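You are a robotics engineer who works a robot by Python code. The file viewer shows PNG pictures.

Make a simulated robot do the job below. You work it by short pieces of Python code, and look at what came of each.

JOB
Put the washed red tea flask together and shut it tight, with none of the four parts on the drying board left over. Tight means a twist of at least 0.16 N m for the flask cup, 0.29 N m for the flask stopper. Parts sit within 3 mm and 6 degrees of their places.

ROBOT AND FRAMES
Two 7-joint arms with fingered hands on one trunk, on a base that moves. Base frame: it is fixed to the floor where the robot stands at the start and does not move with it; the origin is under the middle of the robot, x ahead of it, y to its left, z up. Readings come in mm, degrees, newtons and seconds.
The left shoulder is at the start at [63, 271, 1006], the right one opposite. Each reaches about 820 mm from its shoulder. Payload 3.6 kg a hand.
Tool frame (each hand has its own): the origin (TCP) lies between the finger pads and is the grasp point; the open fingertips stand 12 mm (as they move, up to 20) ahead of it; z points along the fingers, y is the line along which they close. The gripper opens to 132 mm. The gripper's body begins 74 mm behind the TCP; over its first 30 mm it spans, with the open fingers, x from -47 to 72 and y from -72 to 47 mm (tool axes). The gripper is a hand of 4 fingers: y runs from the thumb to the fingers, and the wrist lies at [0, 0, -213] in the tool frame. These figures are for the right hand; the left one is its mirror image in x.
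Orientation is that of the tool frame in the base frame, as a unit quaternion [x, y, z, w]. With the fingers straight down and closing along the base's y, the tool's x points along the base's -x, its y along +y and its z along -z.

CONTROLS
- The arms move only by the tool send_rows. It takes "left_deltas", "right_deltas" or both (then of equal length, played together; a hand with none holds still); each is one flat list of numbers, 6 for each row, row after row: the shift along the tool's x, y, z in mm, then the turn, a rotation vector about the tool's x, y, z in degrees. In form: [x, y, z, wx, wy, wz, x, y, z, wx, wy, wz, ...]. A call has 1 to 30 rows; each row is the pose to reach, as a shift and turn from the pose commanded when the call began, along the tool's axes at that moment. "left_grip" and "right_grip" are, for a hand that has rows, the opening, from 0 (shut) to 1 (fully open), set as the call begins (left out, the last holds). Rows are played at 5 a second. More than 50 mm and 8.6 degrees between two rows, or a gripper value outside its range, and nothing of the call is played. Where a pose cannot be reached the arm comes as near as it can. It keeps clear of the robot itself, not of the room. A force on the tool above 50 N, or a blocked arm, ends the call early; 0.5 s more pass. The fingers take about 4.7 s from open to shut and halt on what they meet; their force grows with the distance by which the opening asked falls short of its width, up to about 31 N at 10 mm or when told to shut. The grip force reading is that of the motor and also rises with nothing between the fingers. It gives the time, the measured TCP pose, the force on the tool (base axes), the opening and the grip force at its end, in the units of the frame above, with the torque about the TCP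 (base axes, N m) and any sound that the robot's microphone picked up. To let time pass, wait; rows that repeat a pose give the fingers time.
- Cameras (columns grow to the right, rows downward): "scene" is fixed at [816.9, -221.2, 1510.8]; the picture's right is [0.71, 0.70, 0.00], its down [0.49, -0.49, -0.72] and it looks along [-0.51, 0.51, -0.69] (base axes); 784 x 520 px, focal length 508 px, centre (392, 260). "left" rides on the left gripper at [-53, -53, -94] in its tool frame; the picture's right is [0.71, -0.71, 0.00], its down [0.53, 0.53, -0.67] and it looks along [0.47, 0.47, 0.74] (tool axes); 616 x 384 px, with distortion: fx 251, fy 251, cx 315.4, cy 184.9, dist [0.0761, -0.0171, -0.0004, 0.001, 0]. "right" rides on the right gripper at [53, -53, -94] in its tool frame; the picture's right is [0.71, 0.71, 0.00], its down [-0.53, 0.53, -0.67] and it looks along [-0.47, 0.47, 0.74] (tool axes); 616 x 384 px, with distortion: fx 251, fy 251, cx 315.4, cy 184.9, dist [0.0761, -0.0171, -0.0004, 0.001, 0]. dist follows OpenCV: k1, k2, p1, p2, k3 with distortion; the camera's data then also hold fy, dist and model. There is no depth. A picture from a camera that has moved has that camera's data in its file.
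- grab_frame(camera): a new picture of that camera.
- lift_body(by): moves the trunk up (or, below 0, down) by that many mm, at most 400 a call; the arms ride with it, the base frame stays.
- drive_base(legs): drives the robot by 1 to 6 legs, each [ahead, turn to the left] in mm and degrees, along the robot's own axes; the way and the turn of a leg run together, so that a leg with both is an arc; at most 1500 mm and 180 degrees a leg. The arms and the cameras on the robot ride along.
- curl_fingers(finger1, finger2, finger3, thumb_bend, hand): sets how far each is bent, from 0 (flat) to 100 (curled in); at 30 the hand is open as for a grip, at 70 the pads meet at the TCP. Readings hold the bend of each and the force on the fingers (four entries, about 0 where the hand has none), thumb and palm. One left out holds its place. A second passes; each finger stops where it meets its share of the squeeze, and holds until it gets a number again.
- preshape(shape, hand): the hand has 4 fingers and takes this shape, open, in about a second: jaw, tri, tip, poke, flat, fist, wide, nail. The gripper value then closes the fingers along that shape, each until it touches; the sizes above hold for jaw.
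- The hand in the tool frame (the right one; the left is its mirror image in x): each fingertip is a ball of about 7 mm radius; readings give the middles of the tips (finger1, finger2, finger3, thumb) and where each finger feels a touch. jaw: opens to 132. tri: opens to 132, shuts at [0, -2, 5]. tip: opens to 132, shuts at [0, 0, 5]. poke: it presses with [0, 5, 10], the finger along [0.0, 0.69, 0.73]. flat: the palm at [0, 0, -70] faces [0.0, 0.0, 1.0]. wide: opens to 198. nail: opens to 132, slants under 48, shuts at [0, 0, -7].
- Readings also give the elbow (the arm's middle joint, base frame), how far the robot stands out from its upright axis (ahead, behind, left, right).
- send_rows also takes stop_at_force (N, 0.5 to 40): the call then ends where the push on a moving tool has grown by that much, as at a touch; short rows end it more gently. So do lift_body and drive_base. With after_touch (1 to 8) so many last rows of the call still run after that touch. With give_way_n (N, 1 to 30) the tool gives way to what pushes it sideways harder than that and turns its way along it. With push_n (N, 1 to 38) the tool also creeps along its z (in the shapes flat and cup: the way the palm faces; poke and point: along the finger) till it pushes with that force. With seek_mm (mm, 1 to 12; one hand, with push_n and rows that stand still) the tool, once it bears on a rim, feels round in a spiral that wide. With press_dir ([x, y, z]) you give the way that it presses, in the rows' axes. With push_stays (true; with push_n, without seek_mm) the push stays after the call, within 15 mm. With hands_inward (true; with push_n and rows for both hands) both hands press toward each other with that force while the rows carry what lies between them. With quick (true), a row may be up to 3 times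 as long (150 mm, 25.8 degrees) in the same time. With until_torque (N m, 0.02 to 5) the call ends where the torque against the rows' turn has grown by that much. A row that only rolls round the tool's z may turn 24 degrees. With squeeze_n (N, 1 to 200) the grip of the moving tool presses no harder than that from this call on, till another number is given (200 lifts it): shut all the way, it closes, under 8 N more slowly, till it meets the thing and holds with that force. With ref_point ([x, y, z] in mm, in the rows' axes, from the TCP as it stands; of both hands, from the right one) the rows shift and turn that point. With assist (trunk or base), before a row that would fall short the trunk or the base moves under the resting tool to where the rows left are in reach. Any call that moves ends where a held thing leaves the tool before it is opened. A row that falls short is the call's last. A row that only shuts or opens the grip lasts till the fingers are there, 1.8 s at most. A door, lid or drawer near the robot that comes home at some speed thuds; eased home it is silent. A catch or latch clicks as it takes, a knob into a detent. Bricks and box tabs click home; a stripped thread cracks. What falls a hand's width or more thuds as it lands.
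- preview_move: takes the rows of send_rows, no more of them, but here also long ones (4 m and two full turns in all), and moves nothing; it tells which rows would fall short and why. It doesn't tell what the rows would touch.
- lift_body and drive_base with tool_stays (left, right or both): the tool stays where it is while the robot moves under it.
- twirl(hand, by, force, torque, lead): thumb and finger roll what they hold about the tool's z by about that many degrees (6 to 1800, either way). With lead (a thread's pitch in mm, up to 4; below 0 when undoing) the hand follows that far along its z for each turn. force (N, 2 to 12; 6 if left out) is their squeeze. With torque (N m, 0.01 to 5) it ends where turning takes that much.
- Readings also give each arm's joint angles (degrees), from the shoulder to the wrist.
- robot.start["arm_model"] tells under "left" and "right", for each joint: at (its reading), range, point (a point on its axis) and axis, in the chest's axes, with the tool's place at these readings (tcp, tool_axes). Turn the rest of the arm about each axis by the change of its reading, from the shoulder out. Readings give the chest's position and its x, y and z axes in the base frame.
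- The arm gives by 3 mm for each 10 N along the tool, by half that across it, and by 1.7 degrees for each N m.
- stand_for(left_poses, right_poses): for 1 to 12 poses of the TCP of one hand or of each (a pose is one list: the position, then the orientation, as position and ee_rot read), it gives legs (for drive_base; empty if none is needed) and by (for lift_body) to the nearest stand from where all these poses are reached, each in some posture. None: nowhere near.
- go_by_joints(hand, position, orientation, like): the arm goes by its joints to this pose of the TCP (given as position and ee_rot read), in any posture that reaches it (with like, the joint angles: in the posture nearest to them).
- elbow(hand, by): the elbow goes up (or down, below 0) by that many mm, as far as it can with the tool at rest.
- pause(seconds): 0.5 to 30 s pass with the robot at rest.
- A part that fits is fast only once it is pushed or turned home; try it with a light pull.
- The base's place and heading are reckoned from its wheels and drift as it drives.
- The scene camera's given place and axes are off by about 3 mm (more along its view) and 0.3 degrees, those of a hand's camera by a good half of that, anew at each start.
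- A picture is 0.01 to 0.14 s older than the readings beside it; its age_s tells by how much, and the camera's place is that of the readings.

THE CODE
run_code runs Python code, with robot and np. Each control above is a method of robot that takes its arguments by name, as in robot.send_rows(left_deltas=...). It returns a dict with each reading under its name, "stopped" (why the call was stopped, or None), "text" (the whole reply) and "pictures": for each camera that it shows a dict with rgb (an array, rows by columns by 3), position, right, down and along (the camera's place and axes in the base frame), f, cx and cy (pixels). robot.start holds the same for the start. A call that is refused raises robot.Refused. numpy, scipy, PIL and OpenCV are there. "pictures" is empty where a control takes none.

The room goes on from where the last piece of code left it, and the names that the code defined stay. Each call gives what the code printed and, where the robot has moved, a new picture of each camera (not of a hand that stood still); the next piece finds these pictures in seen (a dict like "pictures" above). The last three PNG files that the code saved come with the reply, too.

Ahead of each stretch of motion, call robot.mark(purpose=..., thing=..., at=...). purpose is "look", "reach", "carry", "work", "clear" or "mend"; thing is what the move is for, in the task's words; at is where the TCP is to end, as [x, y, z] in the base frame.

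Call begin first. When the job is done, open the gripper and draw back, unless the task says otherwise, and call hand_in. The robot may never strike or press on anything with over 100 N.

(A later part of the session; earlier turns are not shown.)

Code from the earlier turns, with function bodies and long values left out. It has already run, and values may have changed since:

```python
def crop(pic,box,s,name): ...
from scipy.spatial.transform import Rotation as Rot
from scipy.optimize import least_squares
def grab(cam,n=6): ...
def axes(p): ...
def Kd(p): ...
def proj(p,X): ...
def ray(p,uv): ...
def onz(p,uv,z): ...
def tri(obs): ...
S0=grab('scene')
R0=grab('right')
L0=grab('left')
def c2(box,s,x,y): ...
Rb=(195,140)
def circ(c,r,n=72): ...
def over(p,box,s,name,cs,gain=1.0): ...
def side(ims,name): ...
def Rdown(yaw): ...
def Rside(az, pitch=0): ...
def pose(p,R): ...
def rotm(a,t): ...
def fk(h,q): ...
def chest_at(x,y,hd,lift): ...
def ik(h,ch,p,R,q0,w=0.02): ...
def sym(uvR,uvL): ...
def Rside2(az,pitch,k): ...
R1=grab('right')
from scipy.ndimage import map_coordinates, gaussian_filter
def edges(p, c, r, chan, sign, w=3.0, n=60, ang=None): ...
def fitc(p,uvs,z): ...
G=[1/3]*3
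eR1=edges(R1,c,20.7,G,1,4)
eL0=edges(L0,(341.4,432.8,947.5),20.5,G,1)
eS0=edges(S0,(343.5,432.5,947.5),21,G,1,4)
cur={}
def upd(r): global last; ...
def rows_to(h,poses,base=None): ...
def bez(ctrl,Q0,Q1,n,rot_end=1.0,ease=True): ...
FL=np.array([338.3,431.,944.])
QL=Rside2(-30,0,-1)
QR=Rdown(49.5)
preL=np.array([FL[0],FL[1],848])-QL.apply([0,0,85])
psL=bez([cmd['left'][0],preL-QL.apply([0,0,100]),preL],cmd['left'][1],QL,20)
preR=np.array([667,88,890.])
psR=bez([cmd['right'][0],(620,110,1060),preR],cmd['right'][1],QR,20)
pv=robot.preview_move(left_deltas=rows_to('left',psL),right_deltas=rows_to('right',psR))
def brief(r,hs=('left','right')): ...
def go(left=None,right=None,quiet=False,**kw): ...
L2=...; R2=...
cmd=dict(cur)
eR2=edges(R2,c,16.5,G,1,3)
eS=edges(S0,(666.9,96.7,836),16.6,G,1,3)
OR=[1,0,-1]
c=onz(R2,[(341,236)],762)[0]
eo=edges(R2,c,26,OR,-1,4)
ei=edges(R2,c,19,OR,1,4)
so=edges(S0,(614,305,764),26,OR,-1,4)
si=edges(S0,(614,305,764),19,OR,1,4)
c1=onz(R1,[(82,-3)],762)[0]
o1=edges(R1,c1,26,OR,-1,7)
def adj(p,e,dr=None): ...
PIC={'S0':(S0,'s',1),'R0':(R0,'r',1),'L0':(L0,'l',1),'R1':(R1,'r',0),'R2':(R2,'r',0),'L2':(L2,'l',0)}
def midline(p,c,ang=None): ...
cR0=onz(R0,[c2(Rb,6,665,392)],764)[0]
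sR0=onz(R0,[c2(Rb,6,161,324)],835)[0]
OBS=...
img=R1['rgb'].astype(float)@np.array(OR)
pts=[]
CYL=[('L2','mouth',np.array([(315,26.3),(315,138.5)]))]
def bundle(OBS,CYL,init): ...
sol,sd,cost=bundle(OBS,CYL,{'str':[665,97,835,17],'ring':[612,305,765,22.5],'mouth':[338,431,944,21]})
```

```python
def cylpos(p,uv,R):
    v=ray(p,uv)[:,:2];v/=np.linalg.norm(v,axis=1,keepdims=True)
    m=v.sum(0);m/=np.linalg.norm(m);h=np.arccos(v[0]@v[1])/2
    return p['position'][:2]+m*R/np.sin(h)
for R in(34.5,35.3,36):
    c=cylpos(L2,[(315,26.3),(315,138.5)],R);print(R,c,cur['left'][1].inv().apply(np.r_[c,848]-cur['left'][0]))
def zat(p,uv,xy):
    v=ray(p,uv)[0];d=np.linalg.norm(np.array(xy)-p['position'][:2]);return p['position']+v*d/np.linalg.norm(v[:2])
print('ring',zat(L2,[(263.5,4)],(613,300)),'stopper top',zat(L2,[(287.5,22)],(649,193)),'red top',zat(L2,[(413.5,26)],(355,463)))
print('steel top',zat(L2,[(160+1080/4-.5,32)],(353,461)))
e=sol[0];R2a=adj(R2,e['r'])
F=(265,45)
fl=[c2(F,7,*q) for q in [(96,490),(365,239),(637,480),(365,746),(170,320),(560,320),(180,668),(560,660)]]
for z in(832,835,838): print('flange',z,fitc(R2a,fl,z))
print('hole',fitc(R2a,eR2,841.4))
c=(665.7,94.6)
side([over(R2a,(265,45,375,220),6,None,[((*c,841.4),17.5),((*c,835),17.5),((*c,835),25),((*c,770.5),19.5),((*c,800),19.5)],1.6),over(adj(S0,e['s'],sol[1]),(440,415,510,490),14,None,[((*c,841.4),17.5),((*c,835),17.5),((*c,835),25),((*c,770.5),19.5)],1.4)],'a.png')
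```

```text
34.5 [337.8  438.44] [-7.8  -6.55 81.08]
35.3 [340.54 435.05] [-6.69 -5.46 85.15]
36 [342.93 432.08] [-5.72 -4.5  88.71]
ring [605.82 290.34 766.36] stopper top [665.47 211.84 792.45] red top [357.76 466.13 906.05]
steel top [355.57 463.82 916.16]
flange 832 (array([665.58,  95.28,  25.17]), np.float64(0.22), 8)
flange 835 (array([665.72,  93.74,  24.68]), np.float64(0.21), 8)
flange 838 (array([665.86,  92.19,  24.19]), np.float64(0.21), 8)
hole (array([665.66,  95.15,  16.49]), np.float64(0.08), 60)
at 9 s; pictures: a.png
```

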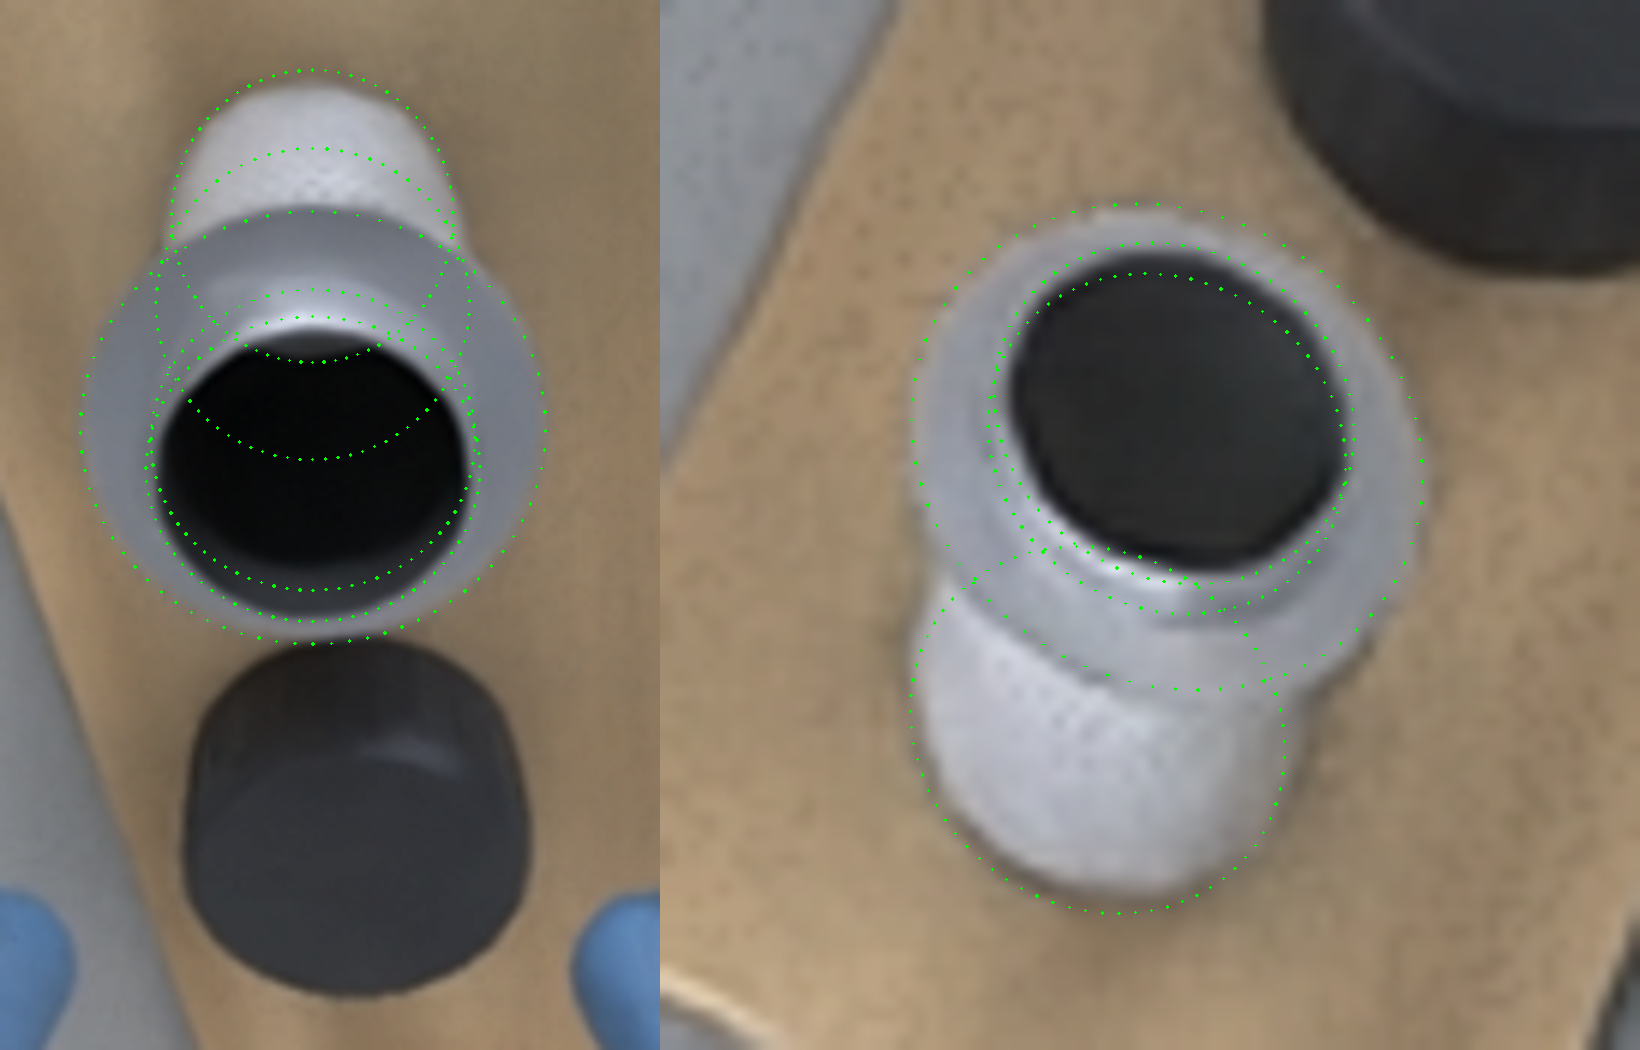

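```python
gL=np.array([340.5,435,845.])-QL.apply([0,0,3])
p0=cmd['left'][0]
psL=bez([p0,gL-QL.apply([0,0,70]),gL-QL.apply([0,0,60]),gL],cmd['left'][1],QL,8)
psR=bez([cmd['right'][0],(665.6,95,862)],cmd['right'][1],QR,8)
robot.mark(purpose='reach',thing='tea strainer (right hand) and red tea flask (left hand)',at=[665.6,95,845])
r=go(psL,psR,right_grip=0.34)
S3=grab('scene');R3=grab('right');L3=grab('left');st3=r
R3a=adj(R3,e['r'])
eR3=edges(R3a,(665.7,95,841),16.5,G,1,4)
for z in (835,838,841,844): print(z,fitc(R2a,eR2,z),fitc(R3a,eR3,z))
```

```text
t 11.3 stopped: None
   left_position: [338.3, 438.0, 846.6]
   left_ee_rot: [0.56, -0.429, 0.703, -0.09]
   left_force: [0.0, -1.3, -0.1]
   left_torque: [0.03, 0.02, -0.02]
   left_opening: 131.8
   left_grip_force: 0.1
   left_bend: [30.0, 30.0, 30.0, 30.0]
   left_finger forces: [0.1, 0.1, 0.0, 0.0, 0.1, 0.0]
   left_fingertips: [[-73.1, 0.0, 4.7], [0.3, 71.9, 4.2], [73.2, 0.0, 4.3], [0.5, -72.3, 4.3]]
   left_joint angles: [81.1, 66.7, -95.2, 117.6, 58.2, 28.3, -117.5]
   left_elbow: [-95.6, 612.0, 981.8]
   right_position: [665.8, 93.3, 861.6]
   right_ee_rot: [-0.419, 0.908, -0.001, 0.0]
   right_force: [0.1, 0.1, 0.1]
   right_torque: [0.03, 0.01, 0.0]
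   right_opening: 44.8
   right_grip_force: 0.0
   right_bend: [56.0, 57.0, 56.0, 56.0]
   right_finger forces: [0.1, 0.0, 0.0, 0.1, 0.0, 0.0]
   right_fingertips: [[29.5, 0.0, 4.7], [0.3, 29.5, 4.8], [-29.2, 0.6, 4.7], [0.0, -29.0, 5.2]]
   right_joint angles: [90.9, 100.9, -74.1, 117.5, 107.3, -88.4, -53.0]
   right_elbow: [622.2, -192.3, 1077.4]
   left joints allow a turn about the tool's z of: [160.0, -300.0]
   right joints allow a turn about the tool's z of: [220.0, -120.0]
835 (array([665.35,  98.66,  17.23]), np.float64(0.09), 60) (array([664.54,  97.53,  17.43]), np.float64(0.1), 60)
838 (array([665.5 ,  97.02,  16.88]), np.float64(0.09), 60) (array([664.73,  95.61,  17.  ]), np.float64(0.1), 60)
841 (array([665.64,  95.37,  16.54]), np.float64(0.08), 60) (array([664.91,  93.7 ,  16.57]), np.float64(0.1), 60)
844 (array([665.79,  93.72,  16.2 ]), np.float64(0.08), 60) (array([665.1 ,  91.78,  16.14]), np.float64(0.09), 60)
at 11 s; pictures: scene, right, left
```

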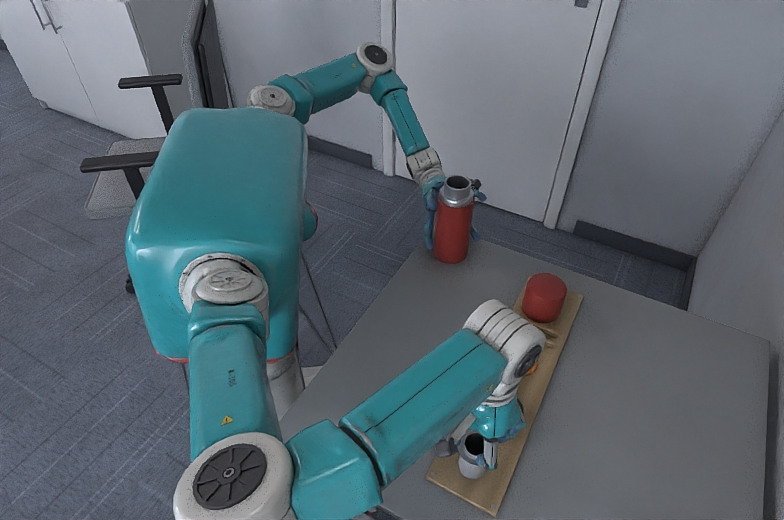

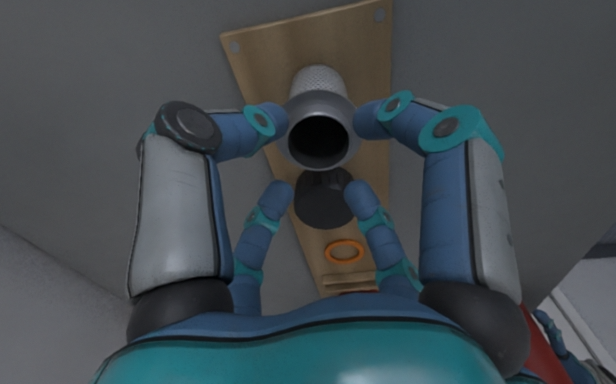

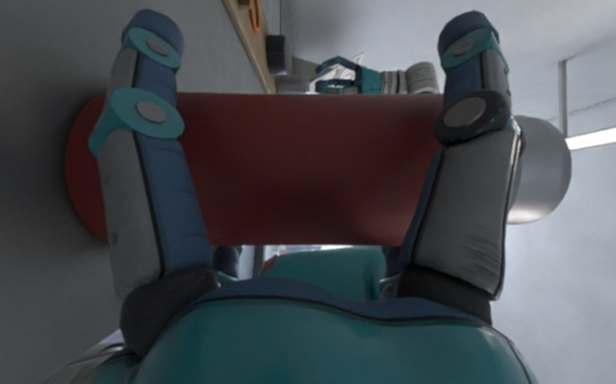

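```python
def rededges(p,col,r0,r1,sign):
    im=p['rgb'][:,col-3:col+4].astype(float).mean(1);v=(im[:,0]-im[:,1])
    ys=np.linspace(r0,r1,200);vv=map_coordinates(v,[ys],order=3);return ys[np.argmax(sign*np.gradient(vv))]
for col in(250,285,330):
    a=rededges(L3,col,85,105,1);b=rededges(L3,col,236,254,-1);print(col,a,b)
    for R in(34.5,35.3,36):
        c=cylpos(L3,[(col,a),(col,b)],R);print('  ',R,c,cur['left'][1].inv().apply(np.r_[c,cur['left'][0][2]]-cur['left'][0]))
over(L3,(200,0,450,110),6,'b.png',[],1.3)
over(R3,(255,55,385,230),6,'a.png',[],1.5)
```

```text
250 93.84422110552764 244.5929648241206
   34.5 [338.64 436.84] [0.58 0.59 0.88]
   35.3 [339.65 434.21] [1.82 1.86 3.08]
   36 [340.54 431.9 ] [2.9  2.96 5.  ]
285 94.04522613065326 253.63819095477388
   34.5 [334.37 442.47] [-1.32 -1.36 -5.64]
   35.3 [335.29 439.97] [-0.12 -0.15 -3.59]
   36 [336.09 437.78] [ 0.92  0.92 -1.8 ]
330 93.74371859296483 243.68844221105527
   34.5 [338.83 436.9 ] [0.48 0.49 1.01]
   35.3 [339.84 434.27] [1.71 1.75 3.21]
   36 [340.74 431.97] [2.79 2.85 5.14]
at 11 s; pictures: b.png, a.png
```

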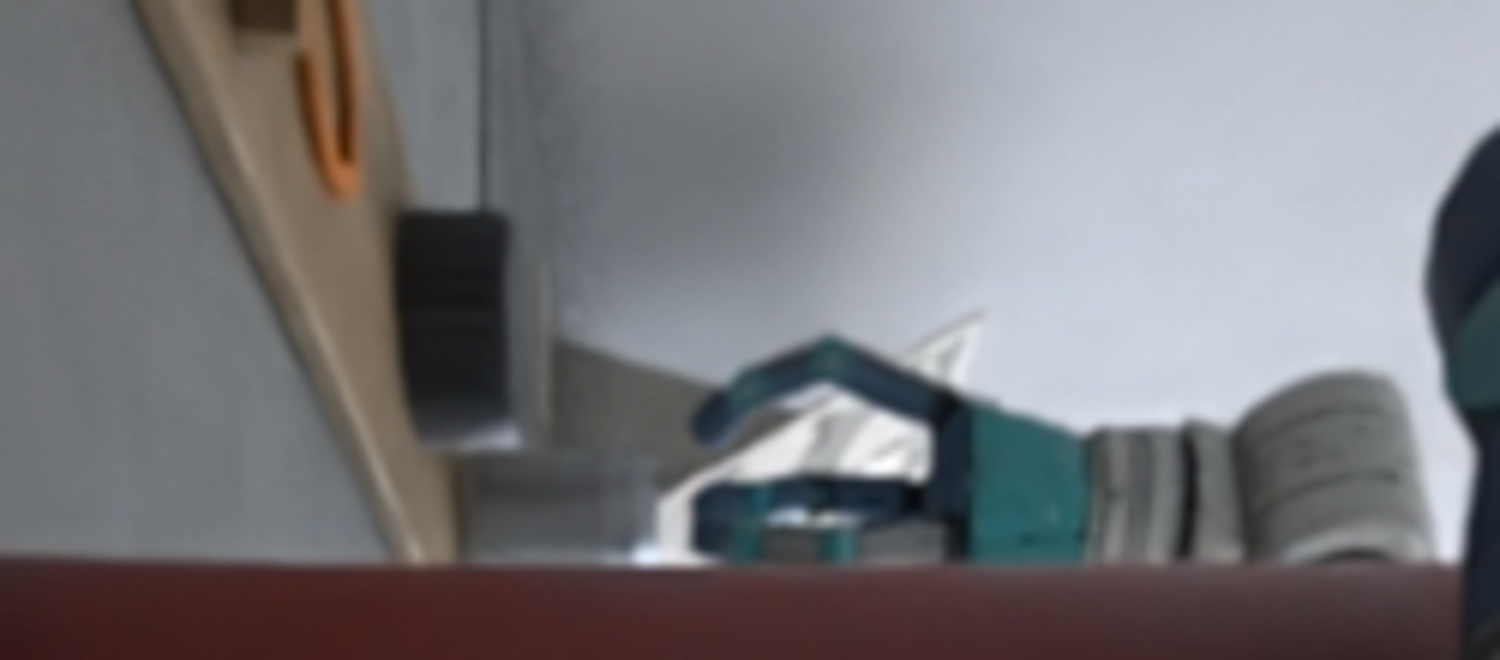

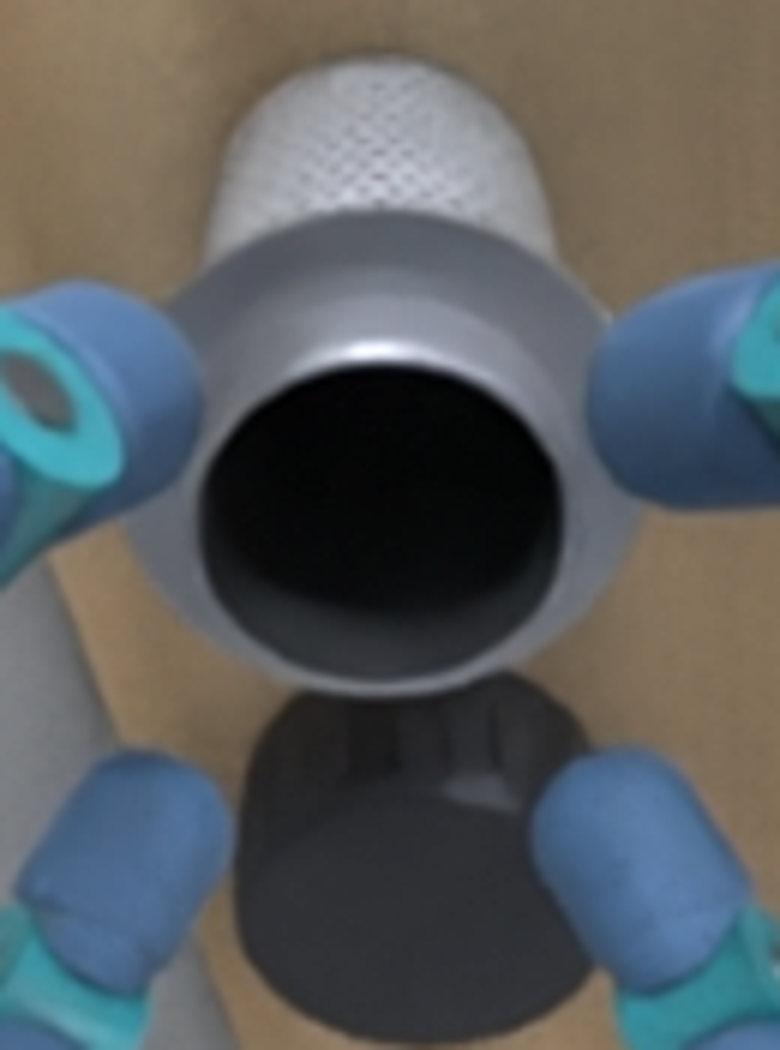

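```python
cmd=dict(cur)
def lin(h,p,n,Q=None,ease=False): return bez([cmd[h][0],p],cmd[h][1],Q or cmd[h][1],n,ease=ease)
def hold(h,n): return [cmd[h]]*n
pl=cmd['left'][0]+cmd['left'][1].apply([1.4,1.4,0])
robot.mark(purpose='reach',thing='red tea flask (left hand) and tea strainer (right hand)',at=[664.9,93.6,845])
psL=lin('left',pl,2);psL+=[psL[-1]]*8
psR=lin('right',(664.9,93.6,850),10)
r=go(psL,psR,left_grip=0.0,right_grip=0.31)
R4=grab('right');R4a=adj(R4,e['r'])
eR4=edges(R4a,(665,93.6,841),16.5,G,1,3)
for z in (835,838,841,844): print(z,fitc(R2a,eR2,z),fitc(R4a,eR4,z))
```

```text
t 13.7 stopped: None
   left_position: [337.4, 435.5, 844.8]
   left_ee_rot: [0.559, -0.428, 0.704, -0.091]
   left_force: [1.0, 0.7, -0.2]
   left_torque: [-0.07, -0.11, 0.05]
   left_opening: 94.4
   left_grip_force: 31.3
   left_bend: [42.0, 41.0, 40.0, 43.0]
   left_finger forces: [28.8, 29.8, 29.9, 0.0, 30.8, 0.0]
   left_fingertips: [[-53.7, 0.0, 5.5], [-0.2, 55.0, 5.6], [55.8, -0.9, 6.1], [0.0, -53.9, 5.8]]
   left_touch: [[-51.3, 1.4, 4.2], [-1.8, 53.5, 5.6], [53.5, -2.0, 5.0], [1.5, -50.8, 4.0]]
   left_joint angles: [80.5, 66.8, -94.7, 118.1, 58.6, 28.0, -118.3]
   left_elbow: [-96.5, 609.1, 981.2]
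   right_position: [665.5, 93.7, 849.3]
   right_ee_rot: [-0.419, 0.908, -0.001, 0.0]
   right_force: [0.0, -0.1, 0.9]
   right_torque: [-0.02, -0.03, 0.0]
   right_opening: 40.0
   right_grip_force: 0.0
   right_bend: [58.0, 58.0, 58.0, 58.0]
   right_finger forces: [0.0, 0.1, 0.1, 0.0, 0.0, 0.0]
   right_fingertips: [[26.7, 0.5, 4.7], [-0.2, 26.8, 5.2], [-26.7, 0.6, 4.5], [0.3, -26.9, 5.1]]
   right_joint angles: [89.4, 100.7, -74.7, 118.2, 106.2, -86.5, -52.6]
   right_elbow: [624.5, -195.2, 1072.8]
   left joints allow a turn about the tool's z of: [170.0, -300.0]
   right joints allow a turn about the tool's z of: [220.0, -120.0]
835 (array([665.35,  98.66,  17.23]), np.float64(0.09), 60) (array([665.82,  97.3 ,  17.32]), np.float64(0.12), 60)
838 (array([665.5 ,  97.02,  16.88]), np.float64(0.09), 60) (array([666.01,  95.17,  16.84]), np.float64(0.12), 60)
841 (array([665.64,  95.37,  16.54]), np.float64(0.08), 60) (array([666.21,  93.05,  16.36]), np.float64(0.12), 60)
844 (array([665.79,  93.72,  16.2 ]), np.float64(0.08), 60) (array([666.4 ,  90.92,  15.88]), np.float64(0.11), 60)
at 14 s; pictures: scene, right, left
```

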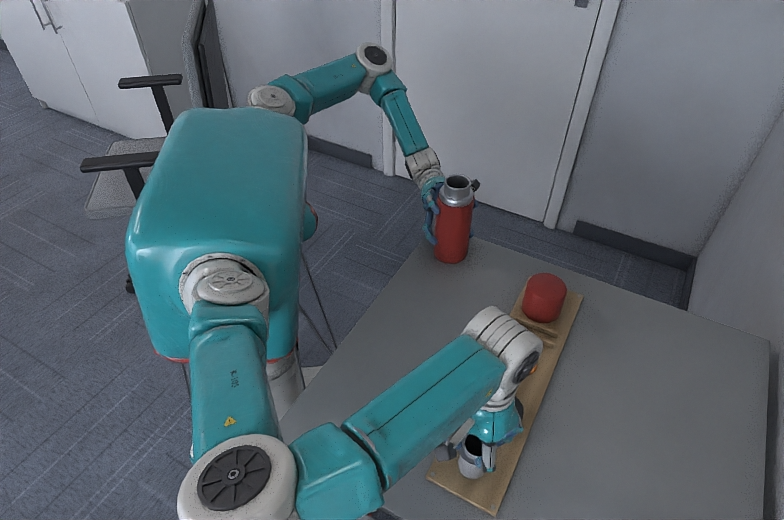

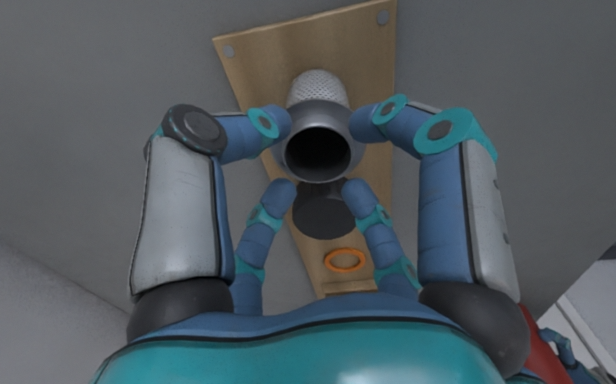

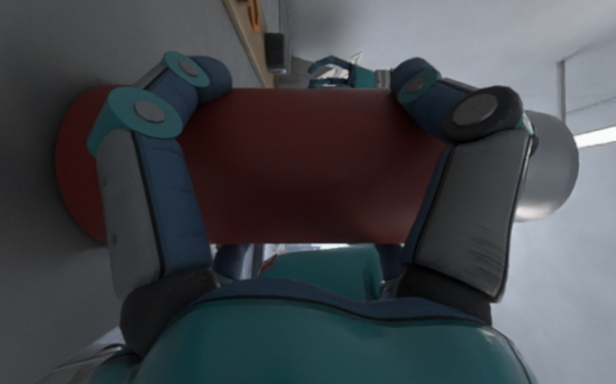

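```python
cmd=dict(cur)
ps=[(np.array([665.9,94.6,849.3-1.0*i]),cmd['right'][1]) for i in range(1,13)]
r=go(right=ps,stop_at_force=2.0)
R5=grab('right');R5a=adj(R5,e['r'])
eR5=edges(R5a,(665.5,94.6,839),16.7,G,1,3)
for z in (835,838,841): print(z,fitc(R5a,eR5,z))
over(R5,(255,55,385,230),6,'a.png',[],1.5)
```

```text
t 16.7 stopped: stopped in row 12 (right hand): the force on the tool changed by as much as was asked; the commanded pose now lies on the row's line, as far along as the tool got
   right_position: [666.2, 96.2, 841.3]
   right_ee_rot: [-0.419, 0.908, -0.001, 0.0]
   right_force: [-0.3, -0.3, 1.5]
   right_torque: [-0.04, -0.02, 0.0]
   right_opening: 40.2
   right_grip_force: 0.1
   right_bend: [58.0, 58.0, 58.0, 58.0]
   right_finger forces: [0.6, 0.1, 0.2, 0.1, 0.6, 0.0]
   right_fingertips: [[26.7, 0.5, 4.7], [-0.2, 26.8, 5.2], [-26.7, 0.6, 4.5], [0.3, -26.9, 5.1]]
   right_touch: [[26.6, 0.3, 12.0], -, -, [0.6, -26.3, 12.1]]
   right_joint angles: [88.4, 100.2, -75.0, 118.3, 105.3, -85.3, -52.3]
   right_elbow: [622.1, -190.5, 1073.9]
   right joints allow a turn about the tool's z of: [220.0, -120.0]
   stopped in row 12 (right hand): the force on the tool changed by as much as was asked; the commanded pose now lies on the row's line, as far along as the tool got
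835 (array([664.25,  98.48,  17.85]), np.float64(0.11), 60)
838 (array([664.48,  96.24,  17.32]), np.float64(0.1), 60)
841 (array([664.71,  93.99,  16.79]), np.float64(0.1), 60)
at 17 s; pictures: scene, right, a.png
```

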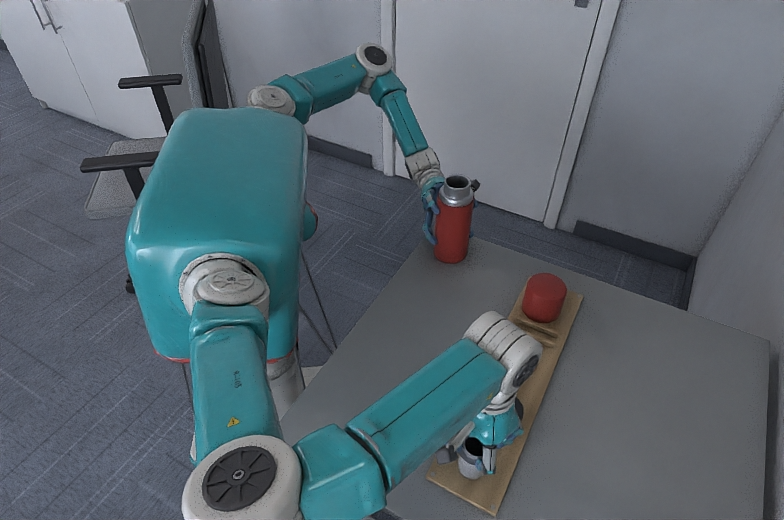

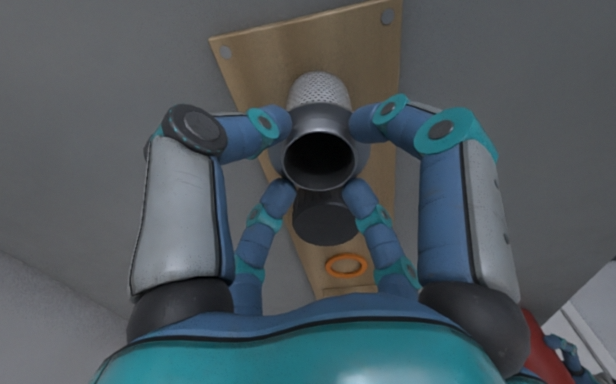

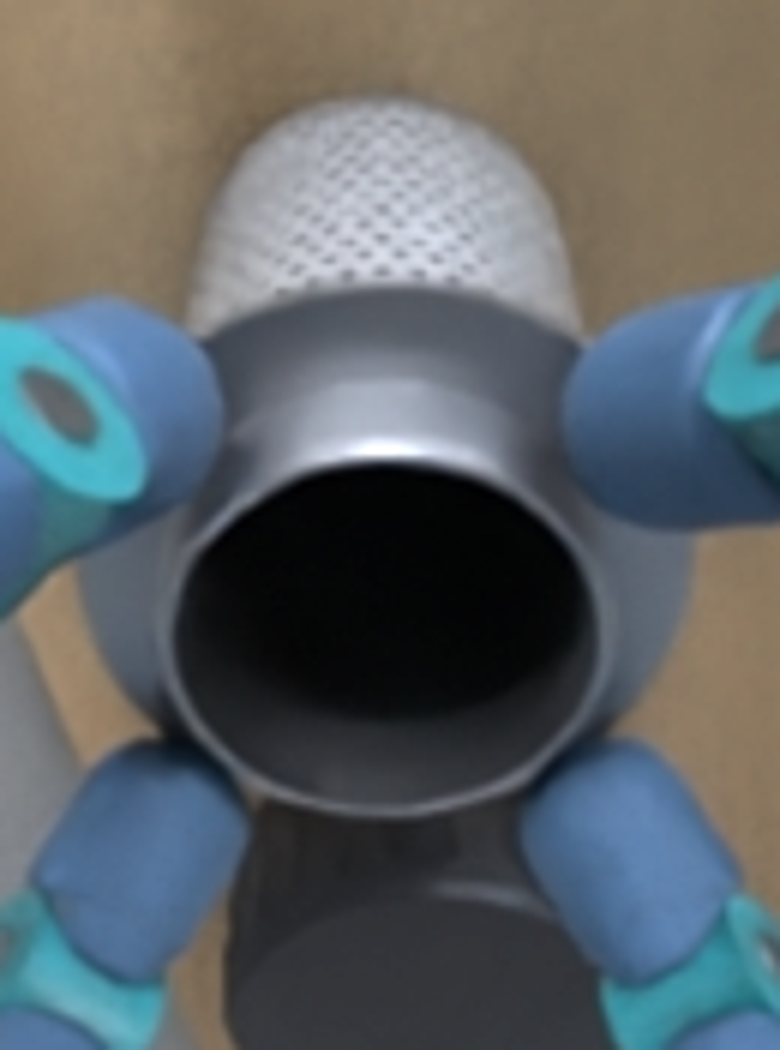

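```python
cmd=dict(cur)
ps=lin('right',cmd['right'][0]+[-1.4,-0.2,0.4],1)*4
r=go(right=ps,right_grip=0.0,squeeze_n=10)
R6=grab('right');R6a=adj(R6,e['r']);st6=r
def totool(p,h='right',pose_=None):
    p0,Q0=pose_ or cur[h];q=dict(p);M=axes(p)
    q['position']=Q0.inv().apply(p['position']-p0);q['right'],q['down'],q['along']=Q0.inv().apply(M);return q
TC=totool(R6a);print(TC['position'],axes(TC))
def tp(p):
    q=dict(TC);q['rgb']=p['rgb'];return q
e6=edges(tp(R6),(0,0,3),17.2,G,1,3);print(fitc(TC,e6,3))
over(R6,(255,55,385,230),6,'a.png',[],1.5)
```

```text
t 17.6 stopped: None
   right_position: [665.1, 96.6, 841.9]
   right_ee_rot: [-0.419, 0.908, -0.001, 0.0]
   right_force: [-0.6, -1.0, 2.2]
   right_mean force: [0.54, -0.08, 1.73]
   right_torque: [0.04, 0.04, -0.02]
   right_opening: 34.7
   right_grip_force: 9.4
   right_bend: [59.0, 59.0, 58.0, 60.0]
   right_finger forces: [8.6, 8.9, 9.3, 0.0, 8.8, 0.0]
   right_fingertips: [[26.0, -1.2, 5.0], [0.0, 24.9, 5.9], [-26.3, -0.2, 6.6], [0.1, -24.3, 5.9]]
   right_touch: [[24.7, -0.6, 12.5], [-0.6, 23.9, 12.5], [-25.1, -1.5, 13.5], [-1.4, -24.2, 10.4]]
   right_joint angles: [88.4, 100.3, -74.9, 118.6, 105.4, -85.4, -52.1]
   right_elbow: [625.8, -191.0, 1073.8]
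   right joints allow a turn about the tool's z of: [220.0, -120.0]
[ 53.37 -52.63 -93.8 ] [[ 0.71  0.7   0.  ]
 [-0.52  0.53 -0.67]
 [-0.47  0.47  0.74]]
(array([ 2.27,  0.44, 16.73]), np.float64(0.1), 60)
at 18 s; pictures: scene, right, a.png
```

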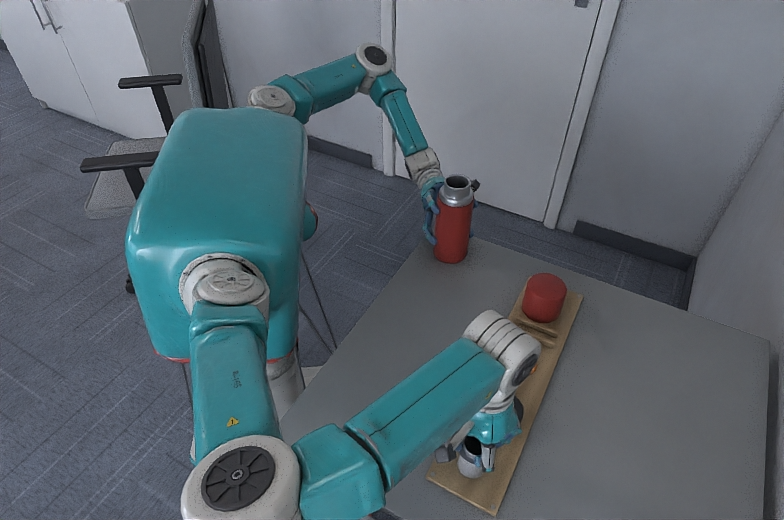

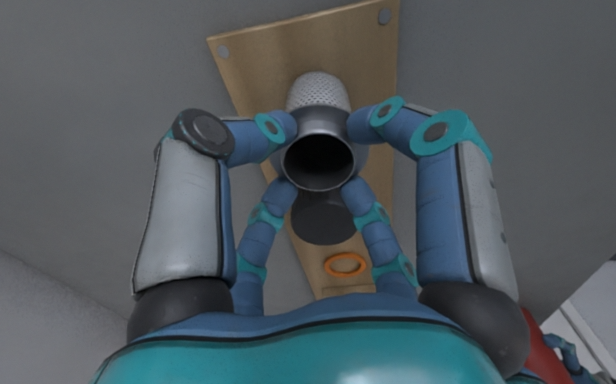

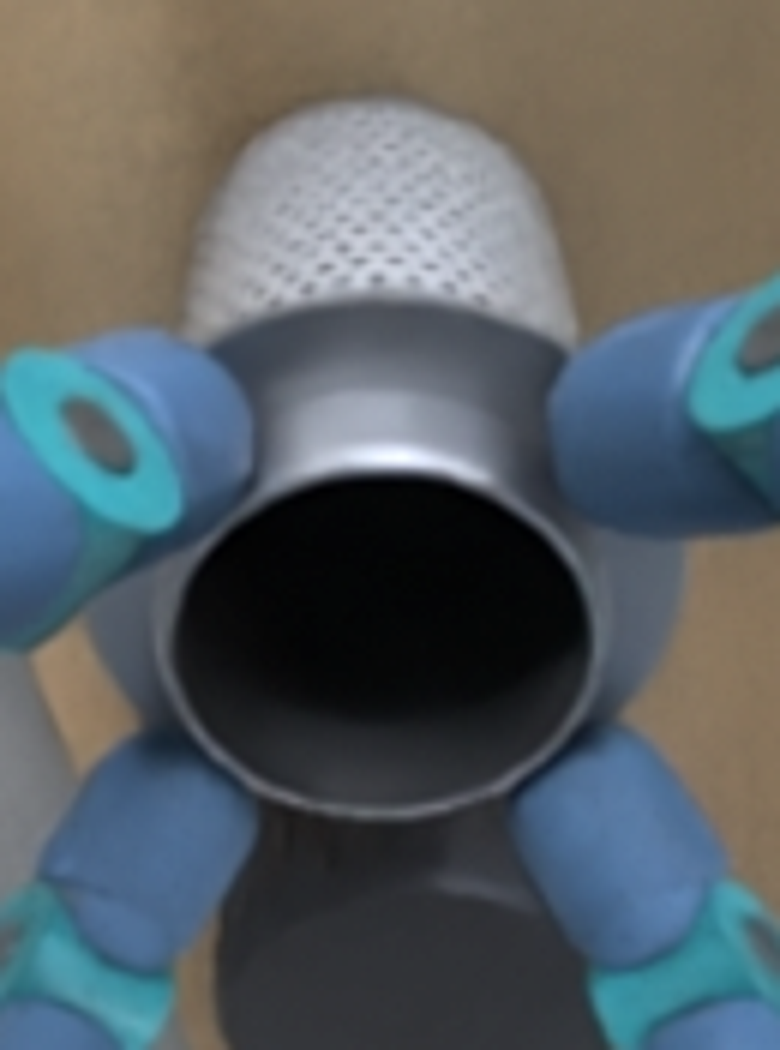

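```python
cmd=dict(cur)
p0=cmd['right'][0]
ps=bez([p0,p0+[0,0,150],(480,300,1060),(339,433,1045)],cmd['right'][1],QR,20)
pv=robot.preview_move(right_deltas=rows_to('right',ps));print(pv['text'])
if 'short' not in pv['text']:
    robot.mark(purpose='carry',thing='tea strainer',at=[339,433,957])
    r=go(right=ps)
    S7=grab('scene');R7=grab('right');L7=grab('left');st7=r
    side([over(R6,(255,30,385,210),6,None,[],1.5),over(R7,(255,30,385,210),6,None,[],1.5)],'a.png')
```

```text
every row is in reach
right fingertips at the last pose, as now bent (base frame): [[322.0, 411.0, 1042.0], [320.0, 447.0, 1041.0], [356.0, 451.0, 1041.0], [357.0, 415.0, 1042.0]]
t 22.1 stopped: None
   right_position: [338.4, 432.8, 1046.9]
   right_ee_rot: [-0.419, 0.908, 0.002, -0.002]
   right_force: [0.1, -0.7, 0.1]
   right_torque: [-0.01, 0.04, -0.01]
   right_opening: 34.8
   right_grip_force: 10.0
   right_bend: [59.0, 59.0, 58.0, 60.0]
   right_finger forces: [8.9, 8.7, 9.5, 0.1, 9.4, 0.0]
   right_fingertips: [[26.0, -1.2, 5.0], [0.0, 24.9, 5.9], [-26.3, -0.2, 6.6], [0.1, -24.3, 5.9]]
   right_touch: [[25.2, 0.2, 13.1], [0.5, 23.6, 12.5], [-25.2, 0.2, 13.2], [-0.8, -24.1, 12.4]]
   right_joint angles: [132.1, 19.9, -74.0, 55.9, 119.6, -105.6, -20.1]
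   right_elbow: [453.4, 179.3, 1169.6]
   right joints allow a turn about the tool's z of: [210.0, -150.0]
at 22 s; pictures: scene, right, a.png
```

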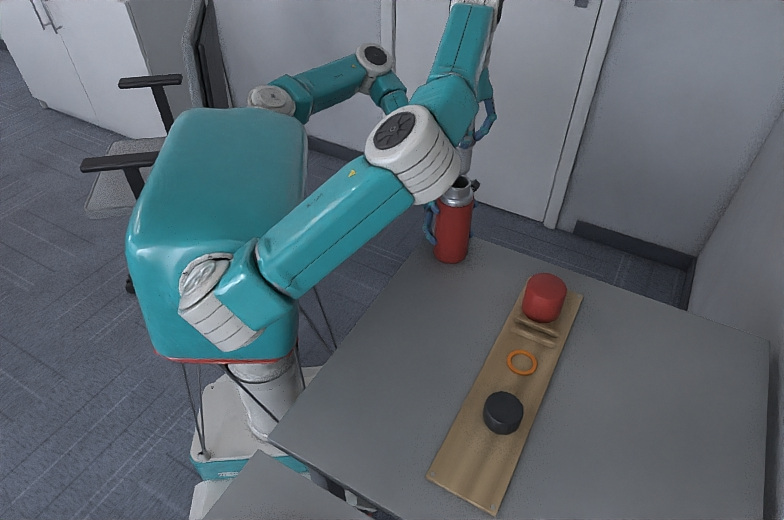

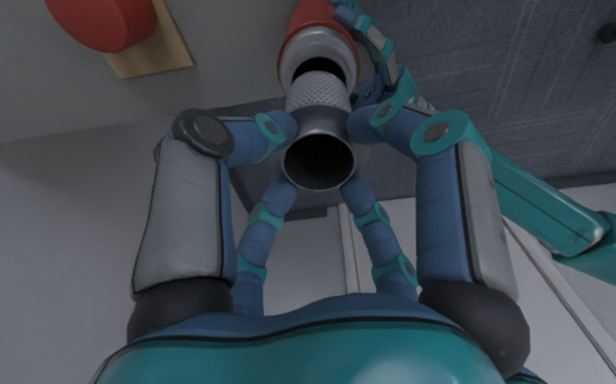

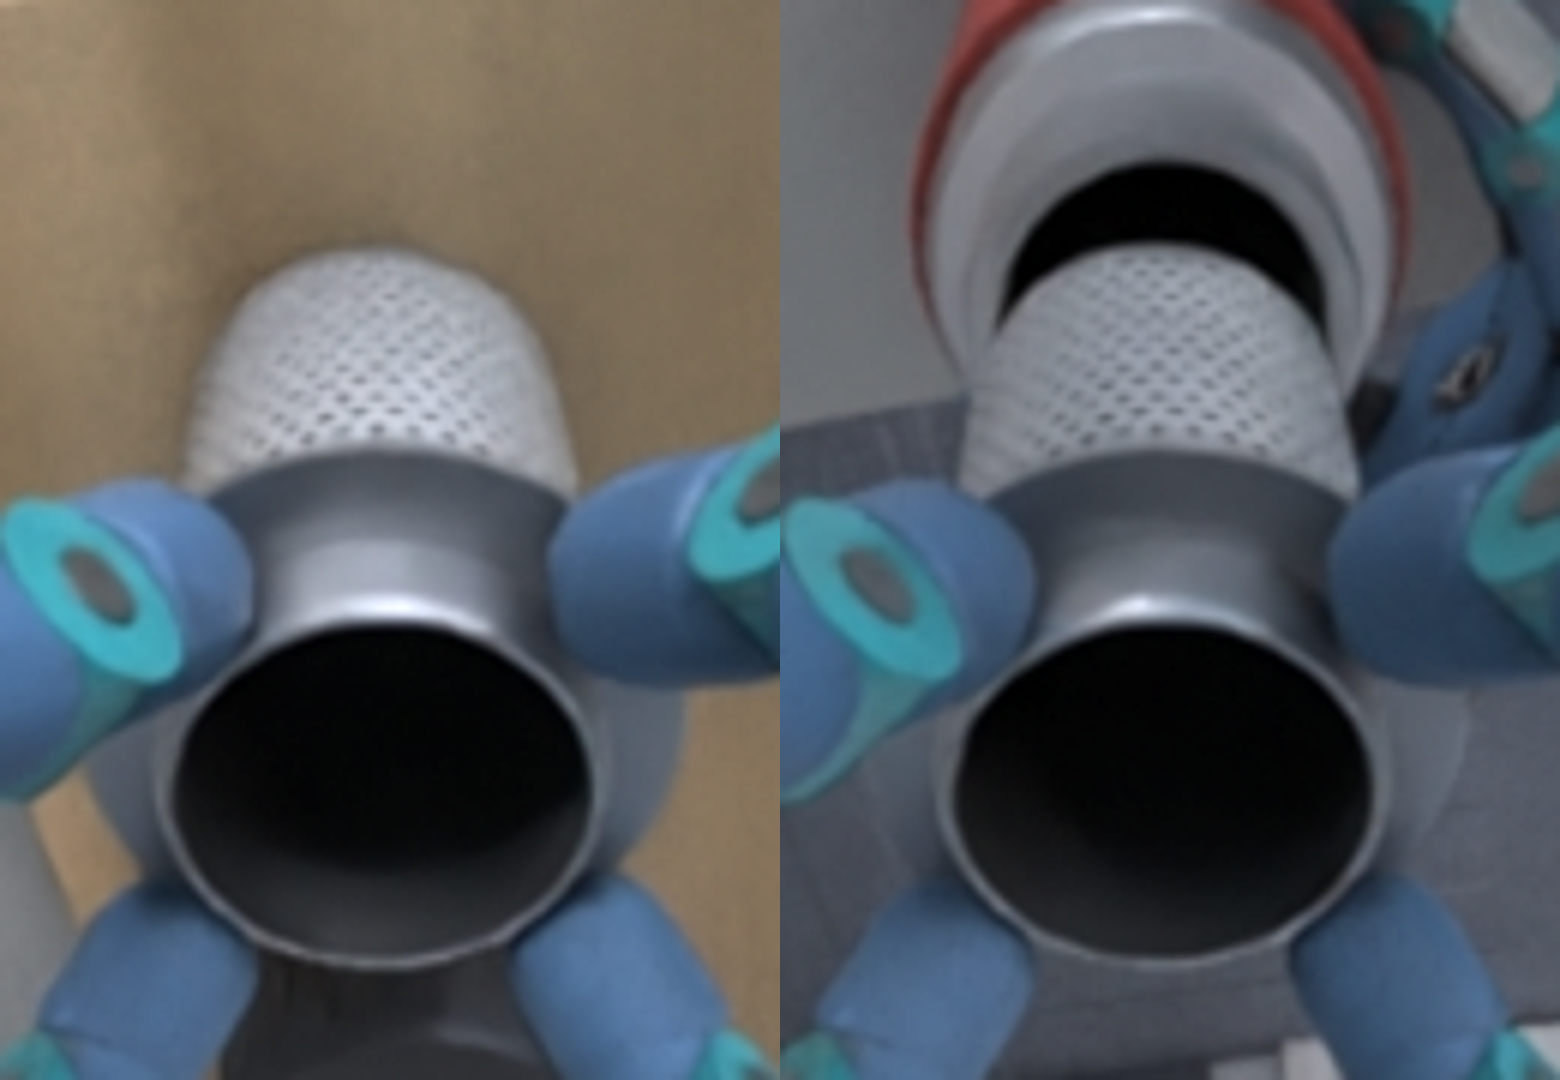

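```python
T7=tp(R7)
ang=np.arange(-45-62,-45+63,4)
em=edges(T7,(0,0,104),21,G,1,4,ang=ang)
for z in (101,104,107): print('mouth',z,fitc(TC,em,z))
eb=edges(T7,(0,0,78),19,G,-1,4,ang=np.arange(-45-55,-45+56,4))
for z in (74,77,80): print('foot',z,fitc(TC,eb,z))
def fitr(p,uvs,z,r):
    X=onz(p,uvs,z)[:,:2]
    f=least_squares(lambda q:np.linalg.norm(X-q[:2],axis=1)-r,fitc(p,uvs,z)[0][:2],loss='soft_l1',f_scale=.3); return f.x,np.round(np.median(np.abs(f.fun)),2)
print(fitr(TC,em,104,21.1),fitr(TC,eb,77,19.5))
e7=edges(T7,(1,0,4),17,G,1,3)
for z in (3,4,5):print('collar',z,fitc(TC,e7,z))
side([over(S7,(425,120,505,220),9,None,[],1.3),over(L7,(496,80,616,250),6,None,[],1.2)],'a.png')
```

```text
mouth 101 (array([ 2.08,  1.7 , 21.15]), np.float64(0.05), 32)
mouth 104 (array([ 1.29,  2.53, 21.48]), np.float64(0.05), 32)
mouth 107 (array([ 0.5 ,  3.37, 21.8 ]), np.float64(0.05), 32)
foot 74 (array([ 1.03,  1.26, 21.35]), np.float64(0.08), 28)
foot 77 (array([ 0.09,  2.23, 21.73]), np.float64(0.08), 28)
foot 80 (array([-0.84,  3.19, 22.12]), np.float64(0.08), 28)
(array([1.58, 2.2 ]), np.float64(0.08)) (array([1.65, 0.26]), np.float64(0.26))
collar 3 (array([ 2.28,  0.51, 16.73]), np.float64(0.08), 60)
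collar 4 (array([ 1.75,  1.06, 16.9 ]), np.float64(0.08), 60)
collar 5 (array([ 1.22,  1.61, 17.07]), np.float64(0.08), 60)
at 22 s; pictures: a.png
```

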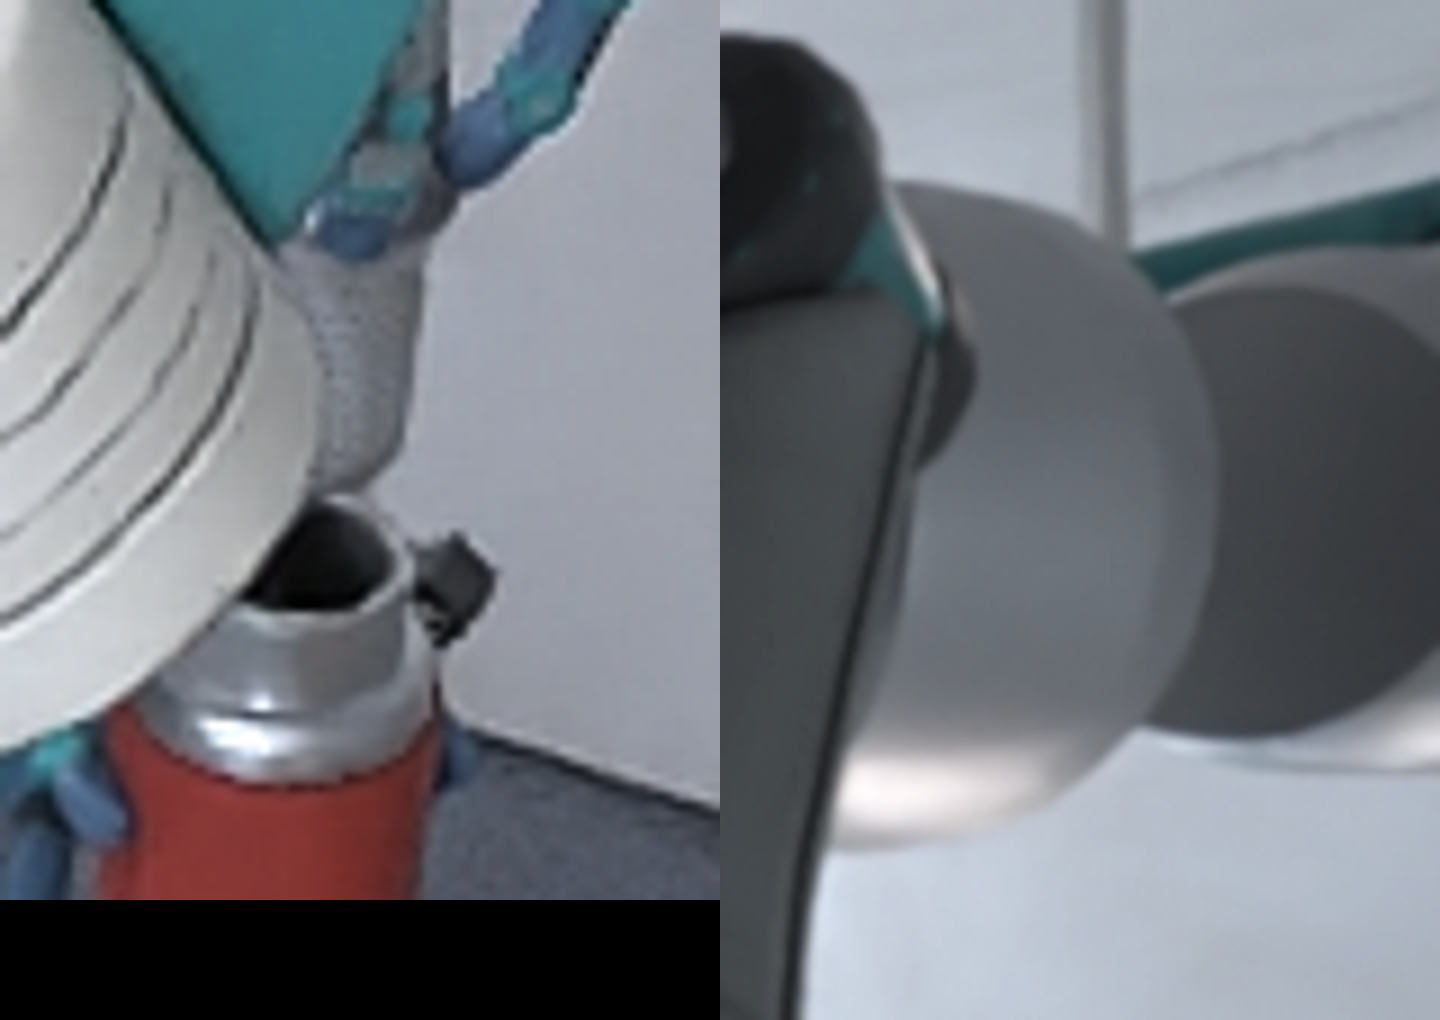

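```python
cmd=dict(cur)
p0,Q0=cmd['right'];off=Q0.apply([0.2,1.0,0]);off[2]=0
ds=list(np.arange(5,81,5))+list(80+1.2*np.arange(1,15))
ps=[(p0+off-[0,0,d],Q0) for d in ds]
r=go(right=ps,stop_at_force=3.5)
print(r['left_force'],r['left_torque'])
S8=grab('scene');R8=grab('right');L8=grab('left');st8=r
side([over(R8,(255,30,385,210),5,None,[],1.5),over(L8,(496,80,616,250),5,None,[],1.2)],'a.png')
```

```text
t 27.4 stopped: stopped in row 24 (right hand): the force on the tool changed by as much as was asked; the commanded pose now lies on the row's line, as far along as the tool got
   right_position: [338.3, 432.3, 960.4]
   right_ee_rot: [-0.419, 0.908, 0.003, -0.002]
   right_force: [0.4, 0.8, 1.4]
   right_torque: [0.08, 0.01, -0.01]
   right_opening: 34.8
   right_grip_force: 10.3
   right_bend: [59.0, 59.0, 58.0, 60.0]
   right_finger forces: [8.9, 9.3, 9.9, 0.0, 9.5, 0.1]
   right_fingertips: [[26.0, -1.2, 5.0], [0.0, 24.9, 5.9], [-26.3, -0.2, 6.6], [0.1, -24.3, 5.9]]
   right_touch: [[24.9, -0.3, 13.0], [0.2, 23.7, 13.0], [-24.7, 0.0, 12.9], [0.4, -24.6, 11.8]]
   right_joint angles: [124.0, 22.3, -76.6, 71.1, 115.7, -95.2, -13.3]
   right_elbow: [486.1, 185.0, 1133.9]
   right joints allow a turn about the tool's z of: [210.0, -160.0]
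   stopped in row 24 (right hand): the force on the tool changed by as much as was asked; the commanded pose now lies on the row's line, as far along as the tool got
[-0.1, -1.6, 2.1] [0.01, -0.09, -0.01]
at 27 s; pictures: scene, right, a.png
```

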